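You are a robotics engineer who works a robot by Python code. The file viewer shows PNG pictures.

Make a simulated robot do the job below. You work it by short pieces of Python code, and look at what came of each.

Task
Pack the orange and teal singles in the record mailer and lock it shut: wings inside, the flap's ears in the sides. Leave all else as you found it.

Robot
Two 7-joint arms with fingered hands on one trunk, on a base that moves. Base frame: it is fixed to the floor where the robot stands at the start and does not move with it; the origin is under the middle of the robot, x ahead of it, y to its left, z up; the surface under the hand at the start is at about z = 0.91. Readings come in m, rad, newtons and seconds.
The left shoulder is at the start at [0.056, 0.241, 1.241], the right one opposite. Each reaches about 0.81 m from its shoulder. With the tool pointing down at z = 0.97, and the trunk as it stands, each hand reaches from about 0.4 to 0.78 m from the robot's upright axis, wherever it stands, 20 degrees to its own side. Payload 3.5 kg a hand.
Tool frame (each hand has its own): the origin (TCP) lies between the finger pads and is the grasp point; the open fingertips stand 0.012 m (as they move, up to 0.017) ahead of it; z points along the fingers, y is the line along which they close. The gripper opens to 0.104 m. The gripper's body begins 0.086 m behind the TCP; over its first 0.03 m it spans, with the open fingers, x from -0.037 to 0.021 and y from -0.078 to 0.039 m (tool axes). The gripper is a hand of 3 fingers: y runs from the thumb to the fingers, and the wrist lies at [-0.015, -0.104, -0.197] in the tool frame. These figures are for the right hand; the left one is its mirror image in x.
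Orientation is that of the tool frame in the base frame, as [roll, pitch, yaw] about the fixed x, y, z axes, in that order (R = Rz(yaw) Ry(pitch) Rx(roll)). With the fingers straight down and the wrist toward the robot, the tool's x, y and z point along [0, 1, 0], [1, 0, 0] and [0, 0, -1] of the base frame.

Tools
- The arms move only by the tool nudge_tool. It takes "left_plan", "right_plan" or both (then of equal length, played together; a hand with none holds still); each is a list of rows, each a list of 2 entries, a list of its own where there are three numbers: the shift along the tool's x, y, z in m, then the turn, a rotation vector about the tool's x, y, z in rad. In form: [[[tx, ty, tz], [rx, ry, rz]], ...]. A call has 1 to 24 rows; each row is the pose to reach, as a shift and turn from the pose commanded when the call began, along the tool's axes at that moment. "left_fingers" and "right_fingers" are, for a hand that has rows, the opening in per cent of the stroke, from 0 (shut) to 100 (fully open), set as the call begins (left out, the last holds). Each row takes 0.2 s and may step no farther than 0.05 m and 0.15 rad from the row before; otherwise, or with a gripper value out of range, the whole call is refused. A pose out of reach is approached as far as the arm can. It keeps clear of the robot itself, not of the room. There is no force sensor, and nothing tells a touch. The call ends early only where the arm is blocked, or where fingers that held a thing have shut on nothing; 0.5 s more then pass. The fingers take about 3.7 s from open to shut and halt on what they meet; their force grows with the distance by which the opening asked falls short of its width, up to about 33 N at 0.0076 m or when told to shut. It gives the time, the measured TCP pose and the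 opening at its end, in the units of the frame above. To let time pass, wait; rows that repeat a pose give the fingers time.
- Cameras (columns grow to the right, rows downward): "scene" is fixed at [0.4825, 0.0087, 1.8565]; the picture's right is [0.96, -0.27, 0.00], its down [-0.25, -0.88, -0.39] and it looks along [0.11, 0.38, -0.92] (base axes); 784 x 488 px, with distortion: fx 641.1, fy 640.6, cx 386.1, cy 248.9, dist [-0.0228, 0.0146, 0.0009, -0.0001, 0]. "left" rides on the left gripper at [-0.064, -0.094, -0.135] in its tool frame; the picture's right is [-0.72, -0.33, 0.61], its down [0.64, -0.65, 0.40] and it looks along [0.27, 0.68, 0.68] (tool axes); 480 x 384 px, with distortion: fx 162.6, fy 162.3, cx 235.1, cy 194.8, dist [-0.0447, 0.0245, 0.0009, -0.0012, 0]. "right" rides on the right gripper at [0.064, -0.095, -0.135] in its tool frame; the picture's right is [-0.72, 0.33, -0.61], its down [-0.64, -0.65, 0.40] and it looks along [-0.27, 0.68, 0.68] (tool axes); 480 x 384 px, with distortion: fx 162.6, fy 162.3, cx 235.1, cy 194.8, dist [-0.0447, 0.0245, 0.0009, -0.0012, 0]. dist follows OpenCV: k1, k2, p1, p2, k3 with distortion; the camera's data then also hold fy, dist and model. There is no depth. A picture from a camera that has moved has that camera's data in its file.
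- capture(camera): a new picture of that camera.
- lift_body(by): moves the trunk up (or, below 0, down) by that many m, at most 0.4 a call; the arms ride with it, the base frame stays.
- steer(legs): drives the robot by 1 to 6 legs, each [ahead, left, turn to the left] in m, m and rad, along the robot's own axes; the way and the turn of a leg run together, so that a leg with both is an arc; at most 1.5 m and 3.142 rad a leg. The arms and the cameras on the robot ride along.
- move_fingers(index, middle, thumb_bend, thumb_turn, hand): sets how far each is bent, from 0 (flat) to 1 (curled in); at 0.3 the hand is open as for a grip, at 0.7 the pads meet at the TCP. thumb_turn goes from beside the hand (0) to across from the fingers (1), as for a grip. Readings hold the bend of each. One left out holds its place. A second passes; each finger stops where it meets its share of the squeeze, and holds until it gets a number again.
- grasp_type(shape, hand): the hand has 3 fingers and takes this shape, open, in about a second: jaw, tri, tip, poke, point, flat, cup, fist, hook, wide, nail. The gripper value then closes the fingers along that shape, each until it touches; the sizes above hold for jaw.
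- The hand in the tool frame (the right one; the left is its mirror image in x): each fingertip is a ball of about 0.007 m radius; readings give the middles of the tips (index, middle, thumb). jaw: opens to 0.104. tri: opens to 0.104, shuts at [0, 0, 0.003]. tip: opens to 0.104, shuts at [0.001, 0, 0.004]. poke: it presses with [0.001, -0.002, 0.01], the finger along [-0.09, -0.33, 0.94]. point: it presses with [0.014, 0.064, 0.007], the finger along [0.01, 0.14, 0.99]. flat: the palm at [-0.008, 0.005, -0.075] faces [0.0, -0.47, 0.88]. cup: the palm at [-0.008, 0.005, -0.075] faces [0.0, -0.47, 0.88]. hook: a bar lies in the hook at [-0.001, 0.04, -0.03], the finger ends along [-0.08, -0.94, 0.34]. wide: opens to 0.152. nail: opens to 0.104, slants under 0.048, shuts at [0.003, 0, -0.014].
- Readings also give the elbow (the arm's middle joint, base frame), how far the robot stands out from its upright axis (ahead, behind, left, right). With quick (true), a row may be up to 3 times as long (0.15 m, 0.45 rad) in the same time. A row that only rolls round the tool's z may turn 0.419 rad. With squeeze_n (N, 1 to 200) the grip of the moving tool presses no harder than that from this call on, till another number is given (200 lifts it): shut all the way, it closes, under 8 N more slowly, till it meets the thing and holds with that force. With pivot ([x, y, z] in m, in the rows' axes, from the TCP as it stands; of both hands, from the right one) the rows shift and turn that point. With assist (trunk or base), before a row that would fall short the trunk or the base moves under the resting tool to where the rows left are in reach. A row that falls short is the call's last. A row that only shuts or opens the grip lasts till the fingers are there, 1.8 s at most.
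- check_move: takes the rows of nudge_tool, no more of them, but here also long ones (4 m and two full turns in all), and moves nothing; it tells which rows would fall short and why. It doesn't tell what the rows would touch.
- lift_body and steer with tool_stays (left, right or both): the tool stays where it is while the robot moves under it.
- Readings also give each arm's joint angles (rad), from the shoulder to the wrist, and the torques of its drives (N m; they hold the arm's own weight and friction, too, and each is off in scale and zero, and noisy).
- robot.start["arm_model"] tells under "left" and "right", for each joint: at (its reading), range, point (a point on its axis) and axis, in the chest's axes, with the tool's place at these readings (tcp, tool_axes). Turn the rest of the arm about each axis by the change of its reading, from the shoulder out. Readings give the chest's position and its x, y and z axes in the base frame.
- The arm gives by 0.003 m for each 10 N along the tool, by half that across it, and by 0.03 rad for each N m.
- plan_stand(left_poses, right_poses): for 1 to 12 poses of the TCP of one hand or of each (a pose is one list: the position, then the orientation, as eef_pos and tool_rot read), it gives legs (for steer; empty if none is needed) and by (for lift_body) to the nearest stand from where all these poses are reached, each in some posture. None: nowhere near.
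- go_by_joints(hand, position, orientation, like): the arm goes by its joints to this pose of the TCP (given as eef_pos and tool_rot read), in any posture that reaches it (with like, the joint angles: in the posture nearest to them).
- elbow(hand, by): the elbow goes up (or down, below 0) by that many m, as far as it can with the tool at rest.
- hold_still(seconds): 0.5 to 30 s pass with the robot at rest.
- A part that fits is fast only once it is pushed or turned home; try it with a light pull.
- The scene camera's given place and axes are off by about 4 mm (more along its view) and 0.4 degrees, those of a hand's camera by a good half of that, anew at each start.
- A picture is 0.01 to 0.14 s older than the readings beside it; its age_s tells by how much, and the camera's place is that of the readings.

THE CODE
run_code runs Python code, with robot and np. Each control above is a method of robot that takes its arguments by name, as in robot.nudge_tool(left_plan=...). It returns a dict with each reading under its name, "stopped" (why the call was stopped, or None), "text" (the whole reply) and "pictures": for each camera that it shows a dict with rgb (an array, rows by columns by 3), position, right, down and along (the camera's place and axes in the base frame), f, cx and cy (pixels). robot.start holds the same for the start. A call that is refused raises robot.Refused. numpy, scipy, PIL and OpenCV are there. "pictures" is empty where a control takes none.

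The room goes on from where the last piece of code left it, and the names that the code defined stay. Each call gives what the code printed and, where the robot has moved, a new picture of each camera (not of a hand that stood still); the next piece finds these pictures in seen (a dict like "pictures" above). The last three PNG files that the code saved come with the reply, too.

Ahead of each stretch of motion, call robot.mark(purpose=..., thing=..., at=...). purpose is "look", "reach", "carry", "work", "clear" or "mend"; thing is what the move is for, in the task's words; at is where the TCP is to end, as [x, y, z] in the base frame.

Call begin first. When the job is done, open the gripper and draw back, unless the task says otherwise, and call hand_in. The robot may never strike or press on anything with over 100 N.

Request:
begin()

```text
The code runs in /workdir/runs/start0.
clock: 0.0
left_eef_pos: [0.3086, 0.4353, 1.0964]
left_tool_rot: [3.141, 0.001, 1.571]
left_width: 0.1034
left_shape: jaw
left_bend: [0.3, 0.3, 0.3, 0.97]
left_fingertips: [[-0.0067, 0.0585, 0.0033], [0.0113, 0.059, 0.0033], [0.0002, -0.0595, 0.0021]]
left_joint angles: [-0.37, 0.993, 1.094, 2.409, 1.344, -1.693, 0.305]
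left_joint torques: [1.48, 8.28, 4.57, 0.12, -0.19, 0.52, 0.03]
left_elbow: [0.0037, 0.5061, 1.1091]
right_eef_pos: [0.4686, 0.0603, 1.2124]
right_tool_rot: [3.141, 0.0, 1.57]
right_width: 0.1037
right_shape: jaw
right_bend: [0.3, 0.3, 0.3, 0.97]
right_fingertips: [[0.0057, 0.0583, 0.0026], [-0.0104, 0.0592, 0.0037], [-0.0007, -0.0581, 0.0019]]
right_joint angles: [1.733, -0.054, -1.063, 1.559, 0.911, -2.011, 1.304]
right_joint torques: [13.02, 0.63, 5.13, 0.91, -0.55, 0.23, 0.09]
right_elbow: [0.3553, -0.1976, 1.2735]
trunk travel left (down, up): [-0.337, 0.417]
robot x, y, heading: [-0.0004, -0.0017, 0.0]
stands out: [0.545, 0.24, 0.574, 0.301]
chest position: [0.0359, -0.001, 1.2425]
chest axes: [[0.995, 0.0, -0.0996], [0.0, 1.0, 0.0], [0.0996, 0.0, 0.995]]
at 0 s; pictures: scene, right, left
```

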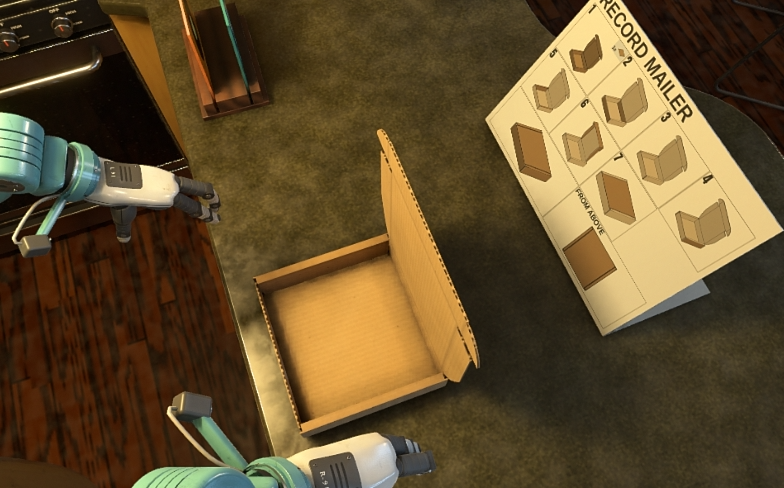

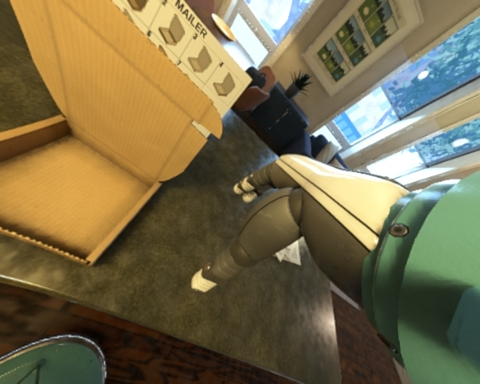

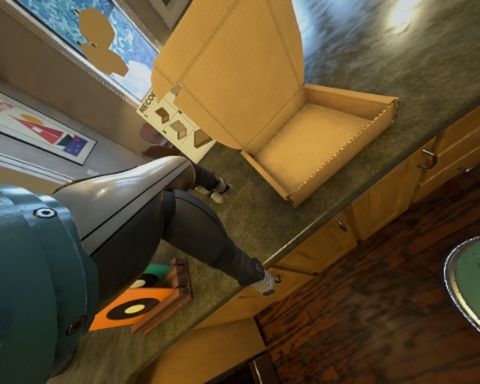

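```python
from PIL import Image
import cv2, json
print(robot.start.keys())
P=robot.start['pictures']
for k,v in P.items():
    print(k,{a:b for a,b in v.items() if a!='rgb'}, v['rgb'].shape)
print(robot.start['arm_model'])
def crop(p,box,s,name):
    im=Image.fromarray(p['rgb']).crop(box); im=im.resize((int(im.width*s),int(im.height*s)),Image.LANCZOS); im.save(name)
crop(P['scene'],(470,0,784,340),4,'a.png')
crop(P['scene'],(220,110,520,450),4,'b.png')
crop(P['scene'],(130,0,330,150),6,'c.png')
```

```text
dict_keys(['stopped', 'text', 'clock', 'left_eef_pos', 'left_tool_rot', 'left_width', 'left_shape', 'left_bend', 'left_fingertips', 'left_joint angles', 'left_joint torques', 'left_elbow', 'right_eef_pos', 'right_tool_rot', 'right_width', 'right_shape', 'right_bend', 'right_fingertips', 'right_joint angles', 'right_joint torques', 'right_elbow', 'trunk travel left (down, up)', 'robot x, y, heading', 'stands out', 'chest position', 'chest axes', 'pictures', 'arm_model'])
scene {'position': array([0.4825, 0.0087, 1.8565]), 'right': array([ 0.9621, -0.2728,  0.    ]), 'down': array([-0.2506, -0.8839, -0.3948]), 'along': array([ 0.1077,  0.3798, -0.9188]), 'f': 641.1, 'cx': 386.1, 'cy': 248.9, 'fy': 640.6, 'dist': array([-0.0228,  0.0146,  0.0009, -0.0001,  0.    ]), 'model': 'radial', 'age_s': 0.047} (488, 784, 3)
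right {'position': array([0.373 , 0.1256, 1.3482]), 'right': array([ 0.3257, -0.7195,  0.6134]), 'down': array([-0.6525, -0.6405, -0.4049]), 'along': array([ 0.6843, -0.2684, -0.678 ]), 'f': 162.6, 'cx': 235.1, 'cy': 194.8, 'fy': 162.3, 'dist': array([-0.0447,  0.0245,  0.0009, -0.0012,  0.    ]), 'model': 'radial', 'age_s': 0.046} (384, 480, 3)
left {'position': array([0.2127, 0.3703, 1.2339]), 'right': array([-0.3258, -0.7205, -0.6123]), 'down': array([-0.6536,  0.6395, -0.4048]), 'along': array([ 0.6831,  0.2683, -0.6793]), 'f': 162.6, 'cx': 235.1, 'cy': 194.8, 'fy': 162.3, 'dist': array([-0.0447,  0.0245,  0.0009, -0.0012,  0.    ]), 'model': 'radial', 'age_s': 0.045} (384, 480, 3)
{'left': {'at': [-0.37071, 0.99397, 1.09485, 2.40925, 1.34408, -1.69262, 0.30596], 'range': [[-1.15192, 2.96706], [-0.40143, 2.56563], [-2.56563, 2.56563], [0.03491, 2.51327], [-2.86234, 2.86234], [-2.00713, 2.00713], [-3.00197, 3.00197]], 'point': [[0.02, 0.1735, 0.0], [0.02, 0.2405, 0.0], [0.0021, 0.3164, -0.046], [-0.0196, 0.5072, -0.1381], [0.0461, 0.507, -0.0715], [0.1622, 0.4504, 0.067], [0.1995, 0.4504, 0.0266]], 'axis': [[0.0, -1.0, 0.0], [0.9321, 0.0, -0.3623], [0.1976, -0.8382, 0.5084], [0.6893, -0.2499, -0.68], [-0.6129, 0.2991, -0.7313], [-0.2214, -0.9535, -0.2044], [-0.6783, 0.0, 0.7347]], 'slides': [False, False, False, False, False, False, False], 'tcp': [0.2857, 0.4353, -0.1189], 'tool_axes': [[0.0, 1.0, 0.0001], [0.995, 0.0, 0.0996], [0.0996, 0.0001, -0.995]]}, 'right': {'at': [1.73311, -0.0548, -1.06343, 1.55875, 0.91019, -2.00992, 1.30446], 'range': [[-1.15192, 2.96706], [-0.40143, 2.56563], [-2.56563, 2.56563], [0.03491, 2.51327], [-2.86234, 2.86234], [-2.00713, 2.00713], [-3.00197, 3.00197]], 'point': [[0.02, -0.1735, 0.0], [0.02, -0.2405, 0.0], [0.1092, -0.2356, 0.0146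], [0.3136, -0.1989, 0.0622], [0.3318, -0.1198, 0.1089], [0.3102, 0.0455, 0.1985], [0.3475, 0.0455, 0.1581]], 'axis': [[0.0, -1.0, 0.0], [0.1615, 0.0, -0.9869], [0.9854, 0.0548, 0.1613], [-0.1149, -0.4851, 0.8669], [-0.1139, 0.8733, 0.4736], [0.7088, -0.2626, 0.6547], [0.6785, -0.0001, -0.7346]], 'slides': [False, False, False, False, False, False, False], 'tcp': [0.4338, 0.0606, 0.0127], 'tool_axes': [[-0.0003, 1.0, -0.0004], [0.995, 0.0004, 0.0998], [0.0998, -0.0004, -0.995]]}}
at 0 s; pictures: a.png, b.png, c.png
```

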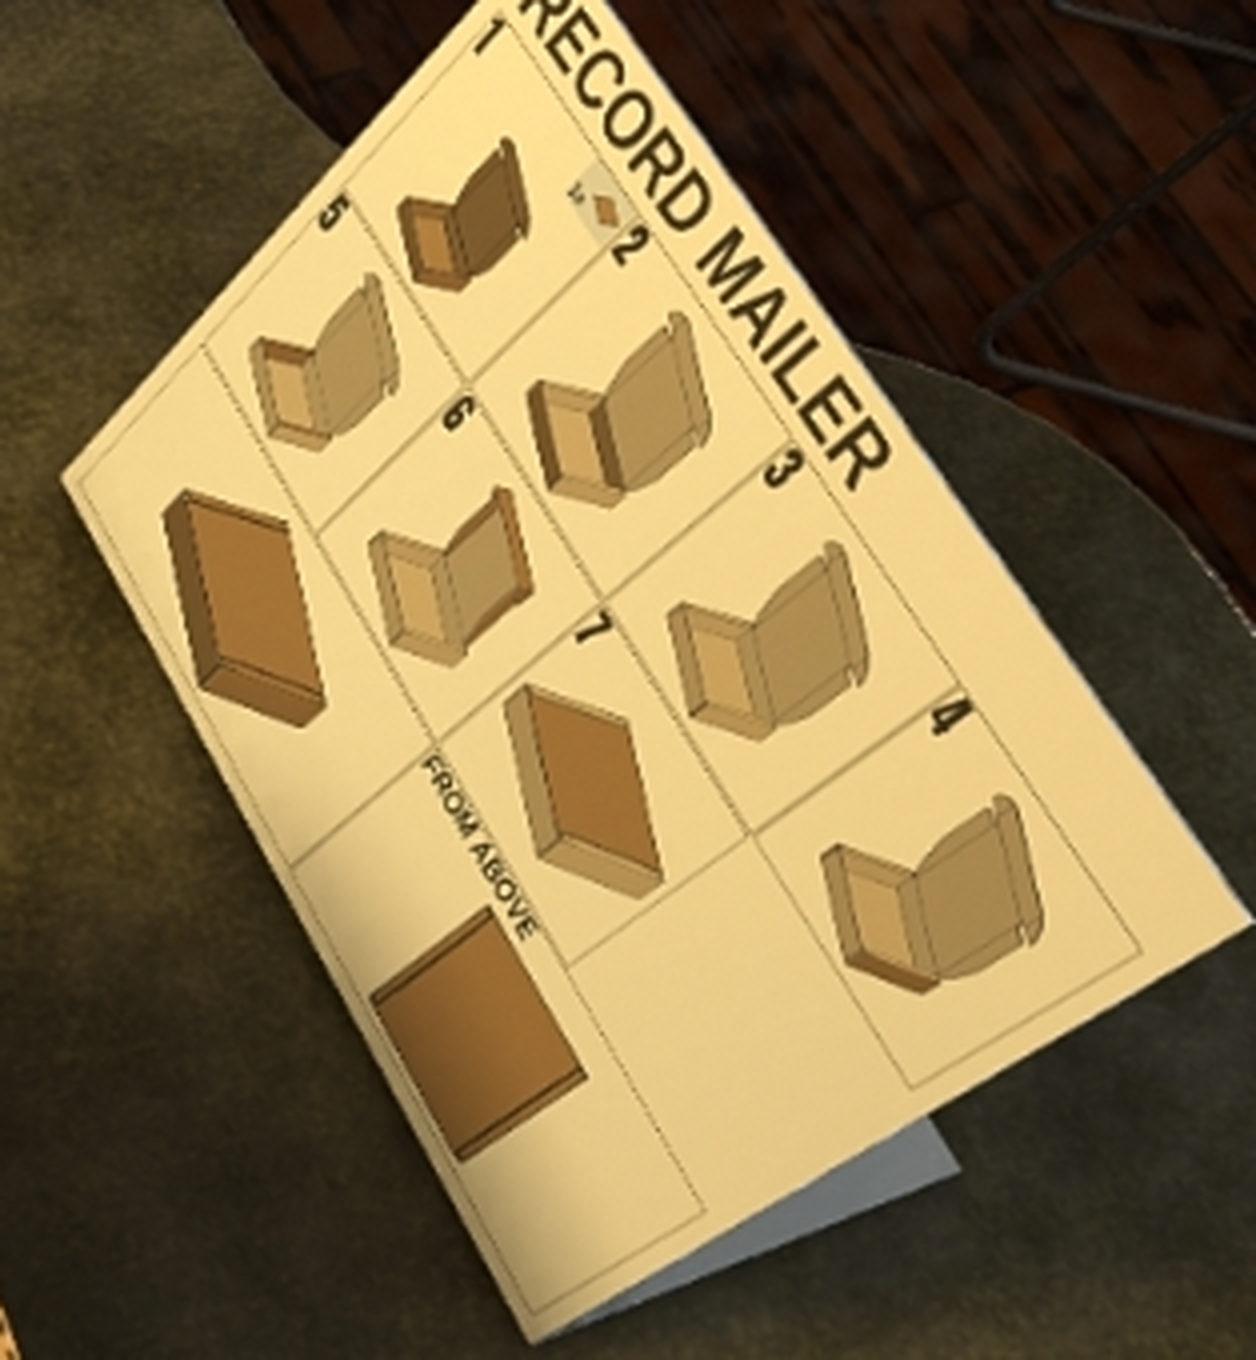

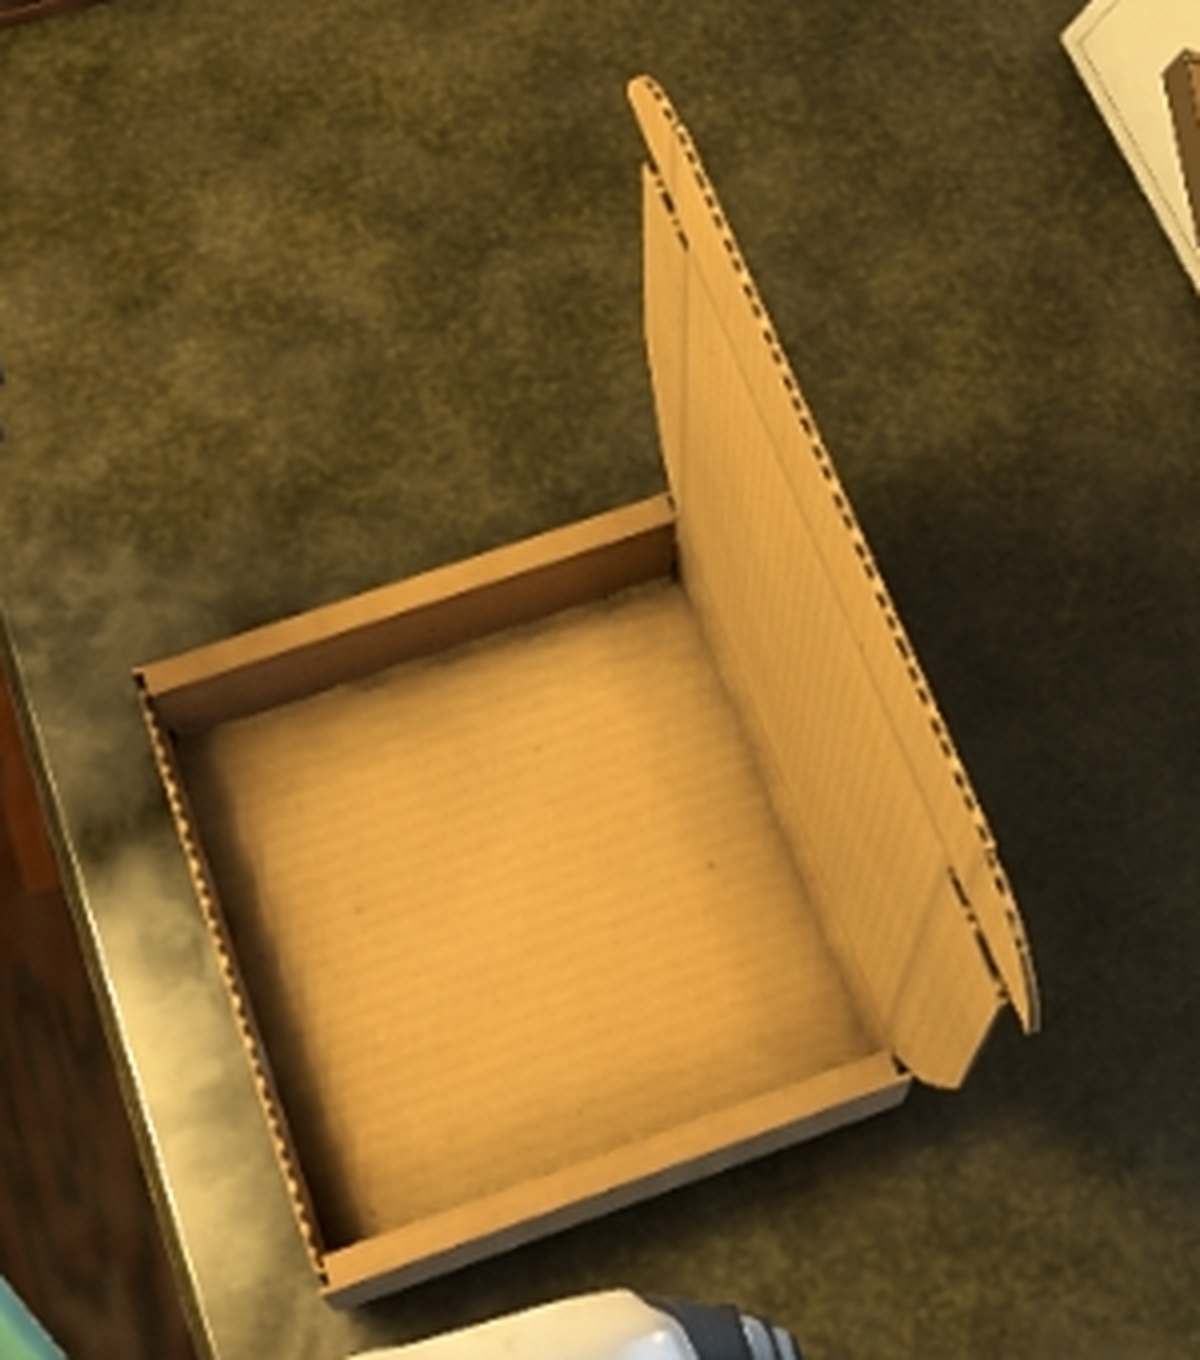

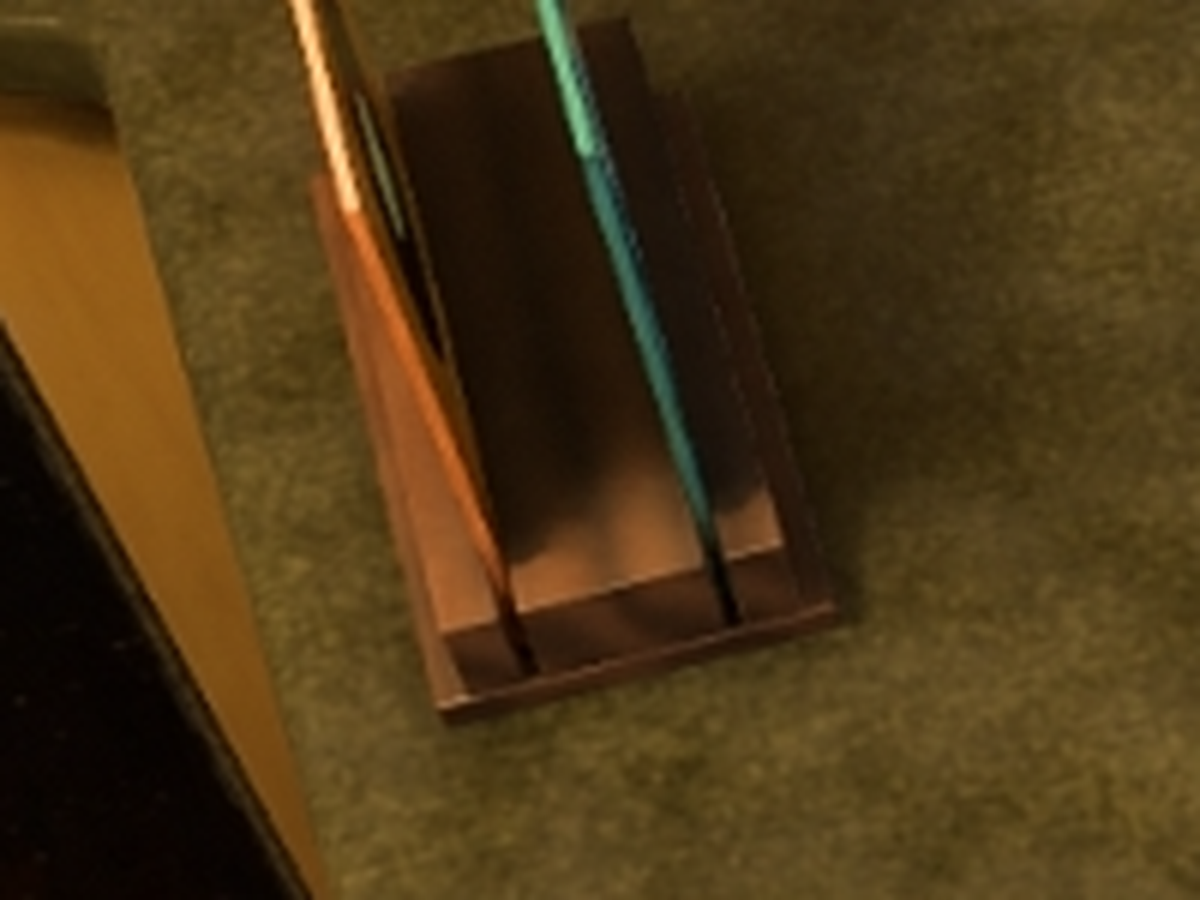

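```python
src=np.float32([[596,-8],[783,231],[603,336],[485,120]])
dst=np.float32([[0,0],[1500,0],[1500,1100],[0,1100]])
H=cv2.getPerspectiveTransform(src,dst)
Image.fromarray(cv2.warpPerspective(P['scene']['rgb'],H,(1500,1100),flags=cv2.INTER_CUBIC)).save('a.png')
crop(P['left'],(0,0,480,384),3,'b.png')
crop(P['right'],(0,0,480,384),3,'c.png')
```

```text
at 0 s; pictures: a.png, b.png, c.png
```

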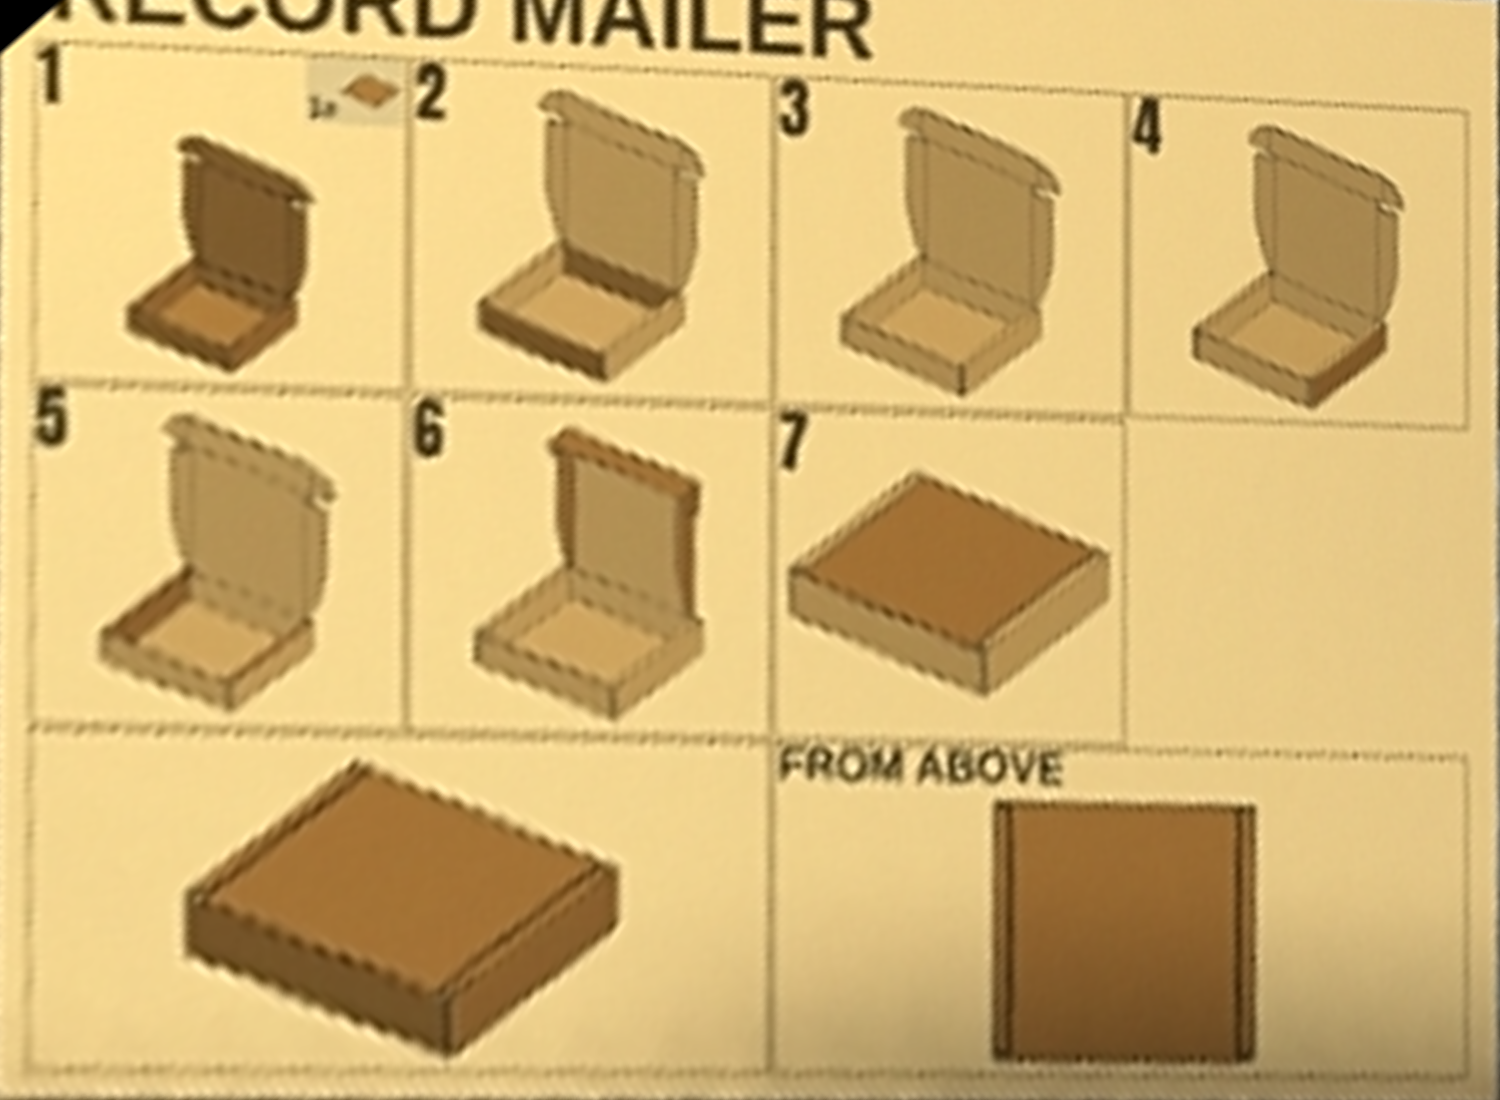

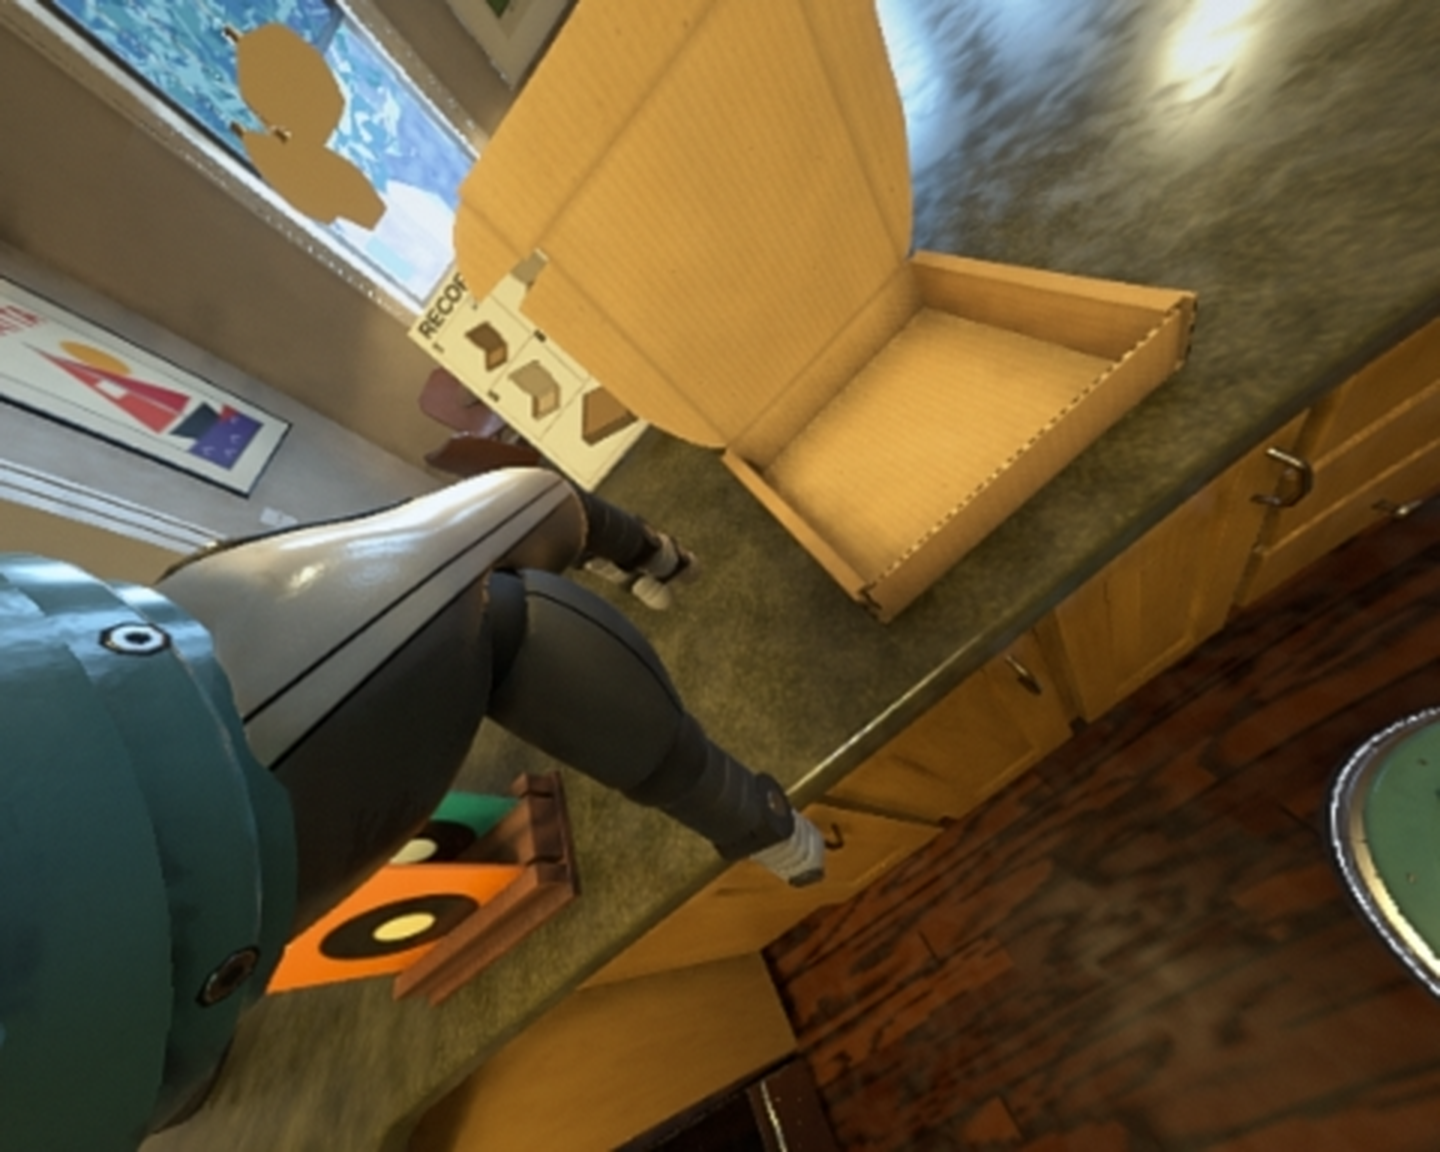

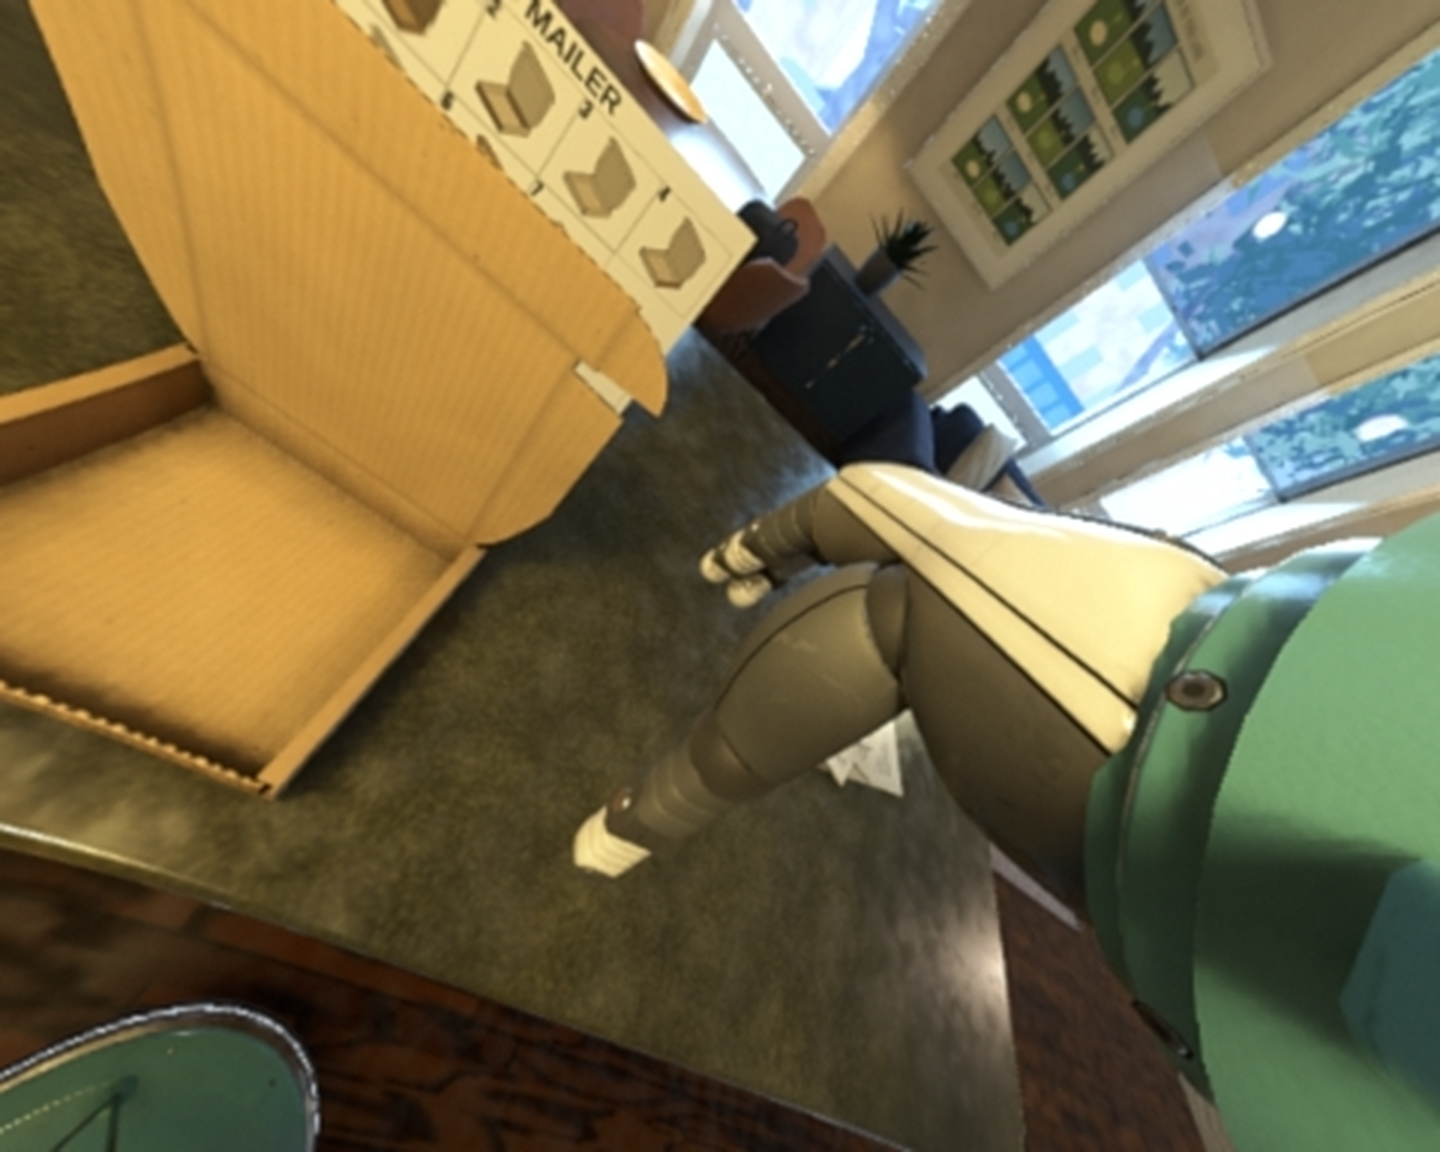

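```python
from scipy.spatial.transform import Rotation as Rot, Slerp
from PIL import ImageDraw
np.set_printoptions(precision=4,suppress=True,linewidth=160)
def K(p): return np.array([[p['f'],0,p['cx']],[0,p['fy'],p['cy']],[0,0,1.]])
def Rc(p): return np.array([p['right'],p['down'],p['along']],float)
def ray(p,uv):
    n=cv2.undistortPointsIter(np.array([[uv]],float),K(p),np.array(p['dist'],float),None,None,(3,100,1e-9))[0,0] if hasattr(cv2,'undistortPointsIter') else cv2.undistortPoints(np.array([[uv]],float),K(p),np.array(p['dist'],float))[0,0]
    d=Rc(p).T@np.array([n[0],n[1],1.]); return np.array(p['position'],float),d/np.linalg.norm(d)
def proj(p,X):
    X=np.atleast_2d(np.array(X,float)); c=(X-np.array(p['position']))@Rc(p).T
    x=c[:,0]/c[:,2]; y=c[:,1]/c[:,2]; k1,k2,p1,p2,k3=p['dist']; r2=x*x+y*y
    s=1+k1*r2+k2*r2*r2+k3*r2**3
    xd=x*s+2*p1*x*y+p2*(r2+2*x*x); yd=y*s+p1*(r2+2*y*y)+2*p2*x*y
    o=np.stack([p['f']*xd+p['cx'],p['fy']*yd+p['cy']],1); o[c[:,2]<0.01]=np.nan
    return o
def onz(p,uv,z):
    o,d=ray(p,uv); return o+d*(z-o[2])/d[2]
def onplane(p,uv,p0,n):
    o,d=ray(p,uv); n=np.array(n,float); return o+d*((np.array(p0)-o)@n)/(d@n)
def tri(*obs):
    A=np.zeros((3,3));b=np.zeros(3)
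    for p,uv in obs:
        o,d=ray(p,uv); M=np.eye(3)-np.outer(d,d); A+=M;b+=M@o
    X=np.linalg.solve(A,b)
    return X,[round(float(np.linalg.norm(proj(p,X)[0]-uv)),2) for p,uv in obs]
def gcrop(p,box,s,name,step=10,lines=None,pts=None,gamma=1.0):
    a=p['rgb']
    if gamma!=1: a=(255*(a/255.)**gamma).astype(np.uint8)
    im=Image.fromarray(a.astype(np.uint8)).crop(box); im=im.resize((int(im.width*s),int(im.height*s)),Image.BICUBIC)
    d=ImageDraw.Draw(im)
    f=lambda u,v:((u-box[0]+.5)*s,(v-box[1]+.5)*s)
    if step:
        for u in range(-(-box[0]//step)*step,box[2],step):
            x,_=f(u,0); d.line([(x,0),(x,8)],fill=(0,255,255)); d.text((x+2,8),str(u),fill=(0,255,255))
            for v in range(-(-box[1]//step)*step,box[3],step):
                x,y=f(u,v); d.ellipse([x-1,y-1,x+1,y+1],fill=(0,255,255))
        for v in range(-(-box[1]//step)*step,box[3],step):
            _,y=f(0,v); d.line([(0,y),(8,y)],fill=(0,255,255)); d.text((10,y-5),str(v),fill=(0,255,255))
    for L in (lines or []):
        L=np.array(L,float); Q=np.concatenate([np.linspace(L[i],L[i+1],8) for i in range(len(L)-1)])
        q=proj(p,Q); q=q[~np.isnan(q[:,0])]
        if len(q)>1: d.line([f(*a) for a in q],fill=(255,0,255),width=1)
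    for X in (pts if pts is not None else []):
        q=proj(p,X)[0]
        if not np.isnan(q[0]):
            x,y=f(*q); d.ellipse([x-3,y-3,x+3,y+3],outline=(255,0,0))
    if name: im.save(name)
    return im
def mosaic(ims,name,cols=2):
    w=max(i.width for i in ims);h=max(i.height for i in ims)
    rows=-(-len(ims)//cols); M=Image.new('RGB',(w*cols,h*rows))
    for k,i in enumerate(ims): M.paste(i,((k%cols)*w,(k//cols)*h))
    M.save(name)
S0,L0,R0=P['scene'],P['left'],P['right']
mosaic([gcrop(S0,b,12,None) for b in [(240,262,290,312),(365,215,415,265),(280,400,330,450),(425,350,475,400)]],'a.png')
mosaic([gcrop(L0,b,12,None) for b in [(265,170,315,220),(225,125,275,175),(360,80,410,130),(285,65,335,115)]],'b.png')
mosaic([gcrop(R0,b,12,None) for b in [(65,230,115,280),(135,160,185,210),(40,95,90,145),(180,95,230,145)]],'c.png')
```

```text
at 0 s; pictures: a.png, b.png, c.png
```

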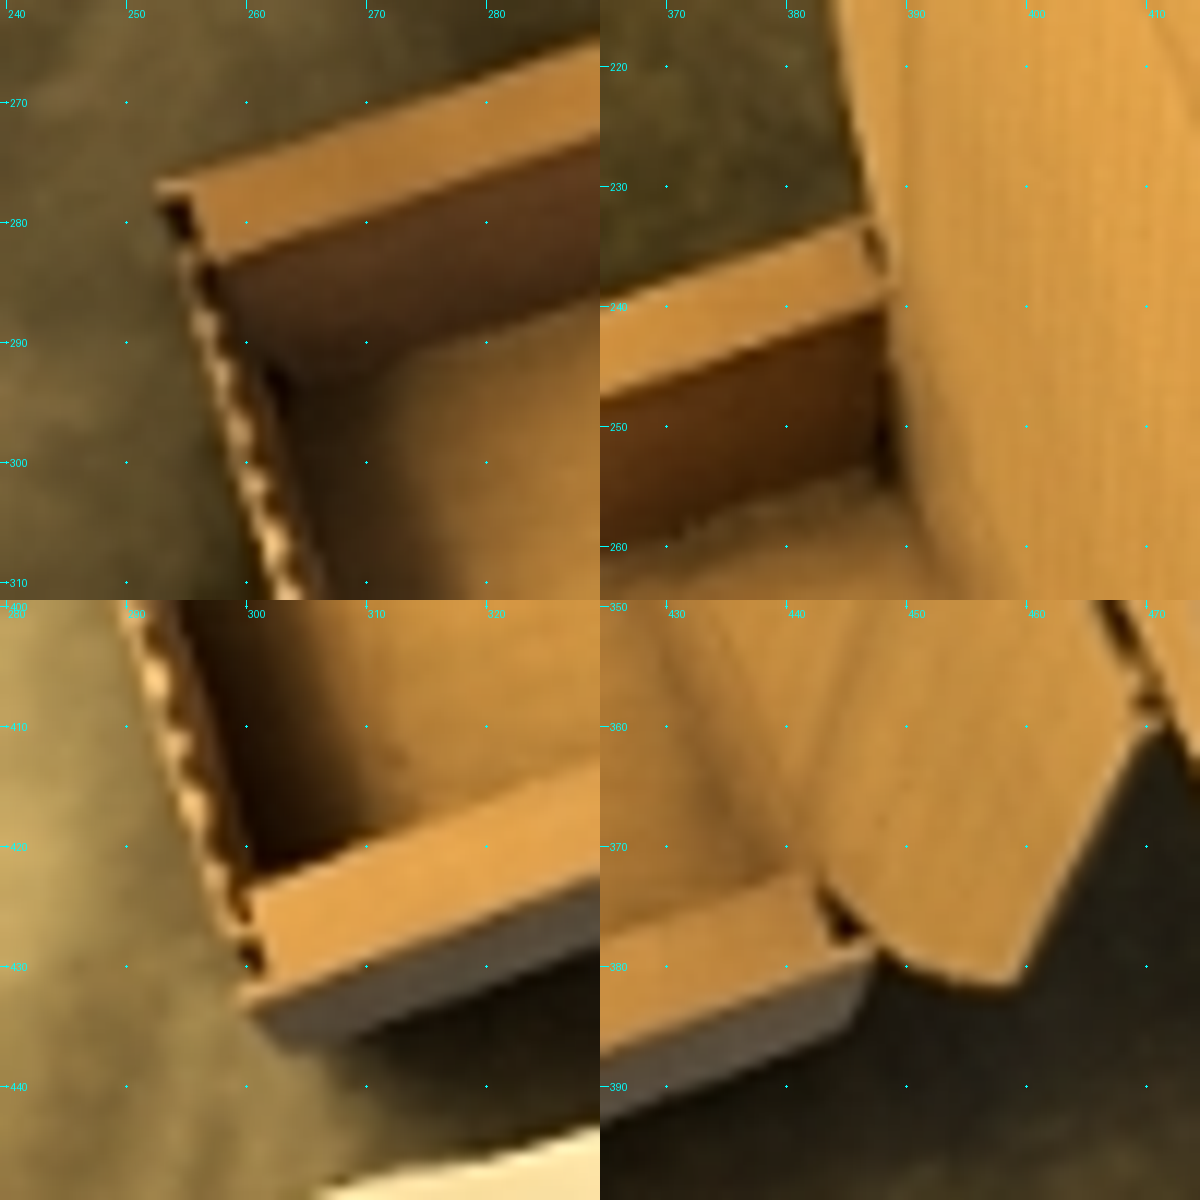

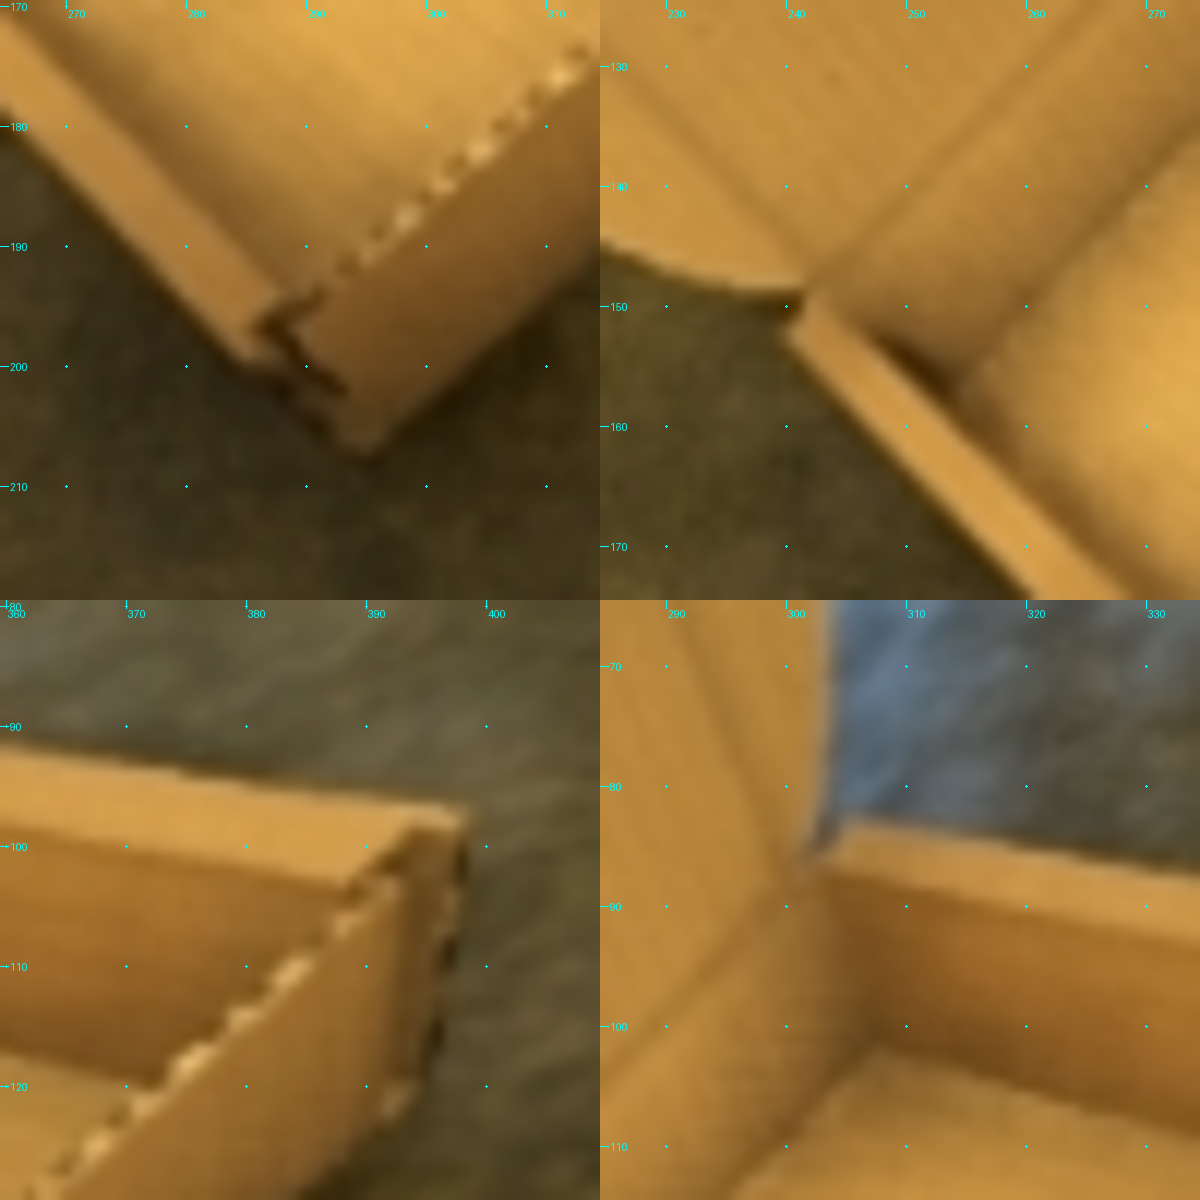

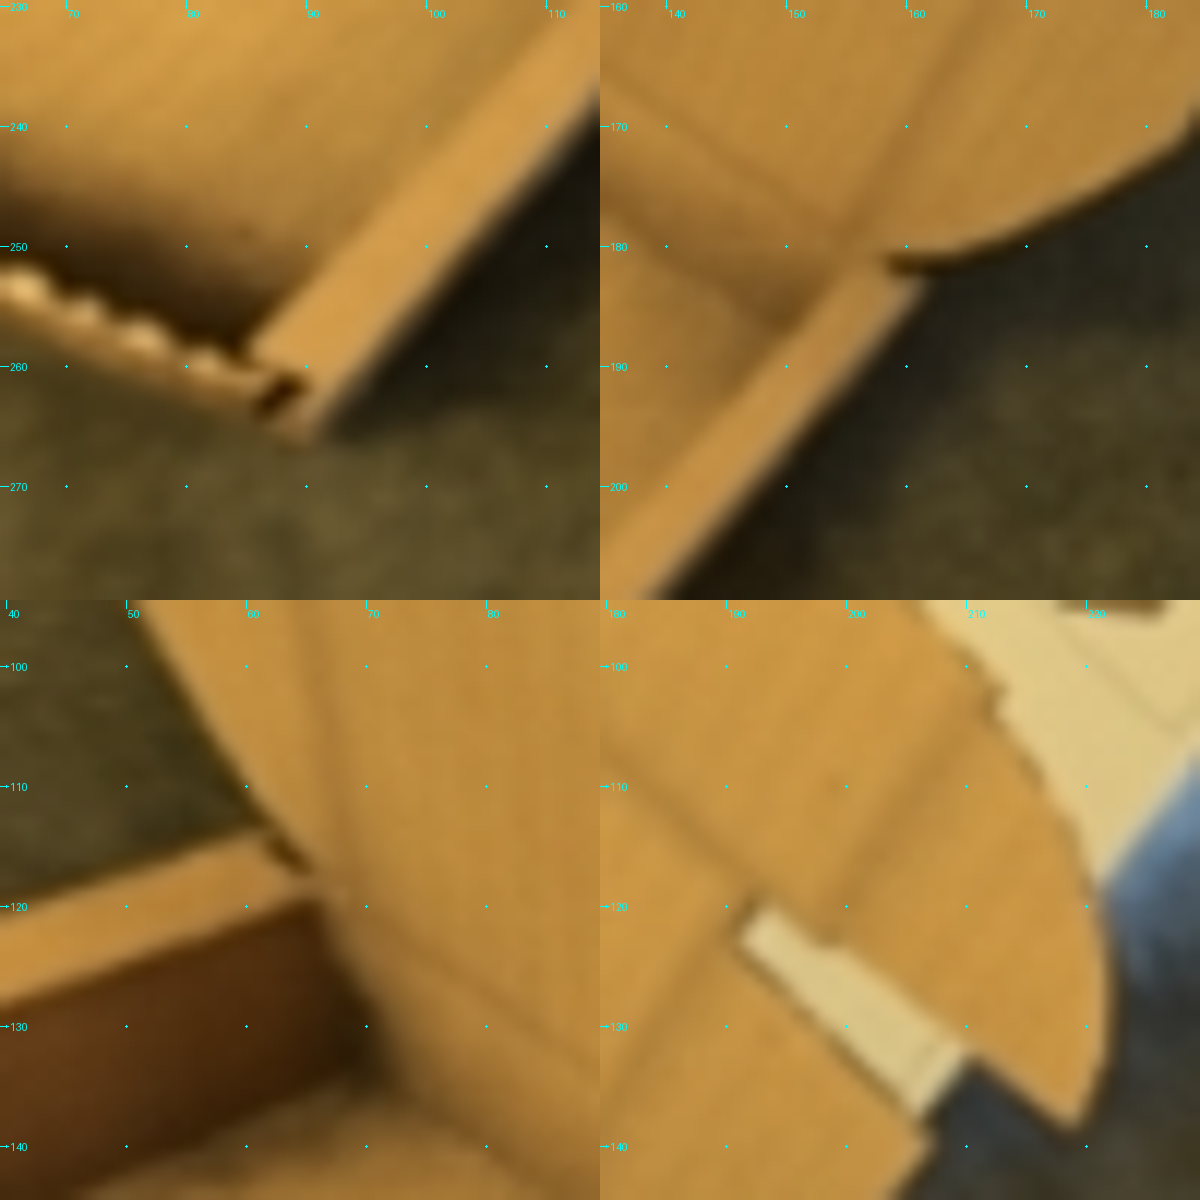

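```python
obs={
'FLo':[(S0,(252.3,276.5)),(L0,(285.2,200.0))],
'FRo':[(S0,(299.7,433.3)),(L0,(398.6,97.3)),(R0,(90.0,265.5))],
'BRo':[(S0,(447.3,379.2)),(L0,(303.7,82.4)),(R0,(161.8,182.8))],
'BLo':[(S0,(387,232)),(L0,(239.5,152.3)),(R0,(61.7,113.3))],
'FLi':[(S0,(257.7,283.6)),(L0,(288.6,194.0))],
'FRi':[(S0,(300.0,423.6)),(L0,(388.0,103.2)),(R0,(84.8,258.7))],
'BRbot':[(S0,(445.3,385)),],
}
for k,v in obs.items():
    if len(v)>1: print(k,*tri(*v))
print(onz(S0,(445.3,385),0.91),onz(S0,(304,437.5),0.91),onz(L0,(295,207.5),0.91),onz(L0,(392.5,123),0.91))
mosaic([gcrop(S0,(365,120,415,180),10,None),gcrop(S0,(440,315,490,375),10,None),gcrop(L0,(140,55,200,115),10,None),gcrop(R0,(0,0,100,100),6,None)],'a.png')
mosaic([gcrop(L0,(80,245,200,345),9,None)],'b.png',1)
gcrop(S0,(165,0,285,130),9,'c.png',gamma=0.7)
```

```text
FLo [0.3836 0.3896 0.9645] [0.56, 0.49]
FRo [0.4013 0.1511 0.9652] [2.01, 1.45, 1.64]
BRo [0.6157 0.1677 0.9673] [3.15, 1.66, 1.0]
BLo [0.5965 0.4056 0.9663] [1.33, 0.46, 0.54]
FLi [0.3894 0.3772 0.9638] [0.98, 0.83]
FRi [0.4051 0.164  0.9658] [2.54, 1.16, 1.73]
[0.6178 0.166  0.91  ] [0.4006 0.1497 0.91  ] [0.389 0.388 0.91 ] [0.4056 0.1542 0.91  ]
at 0 s; pictures: a.png, b.png, c.png
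```

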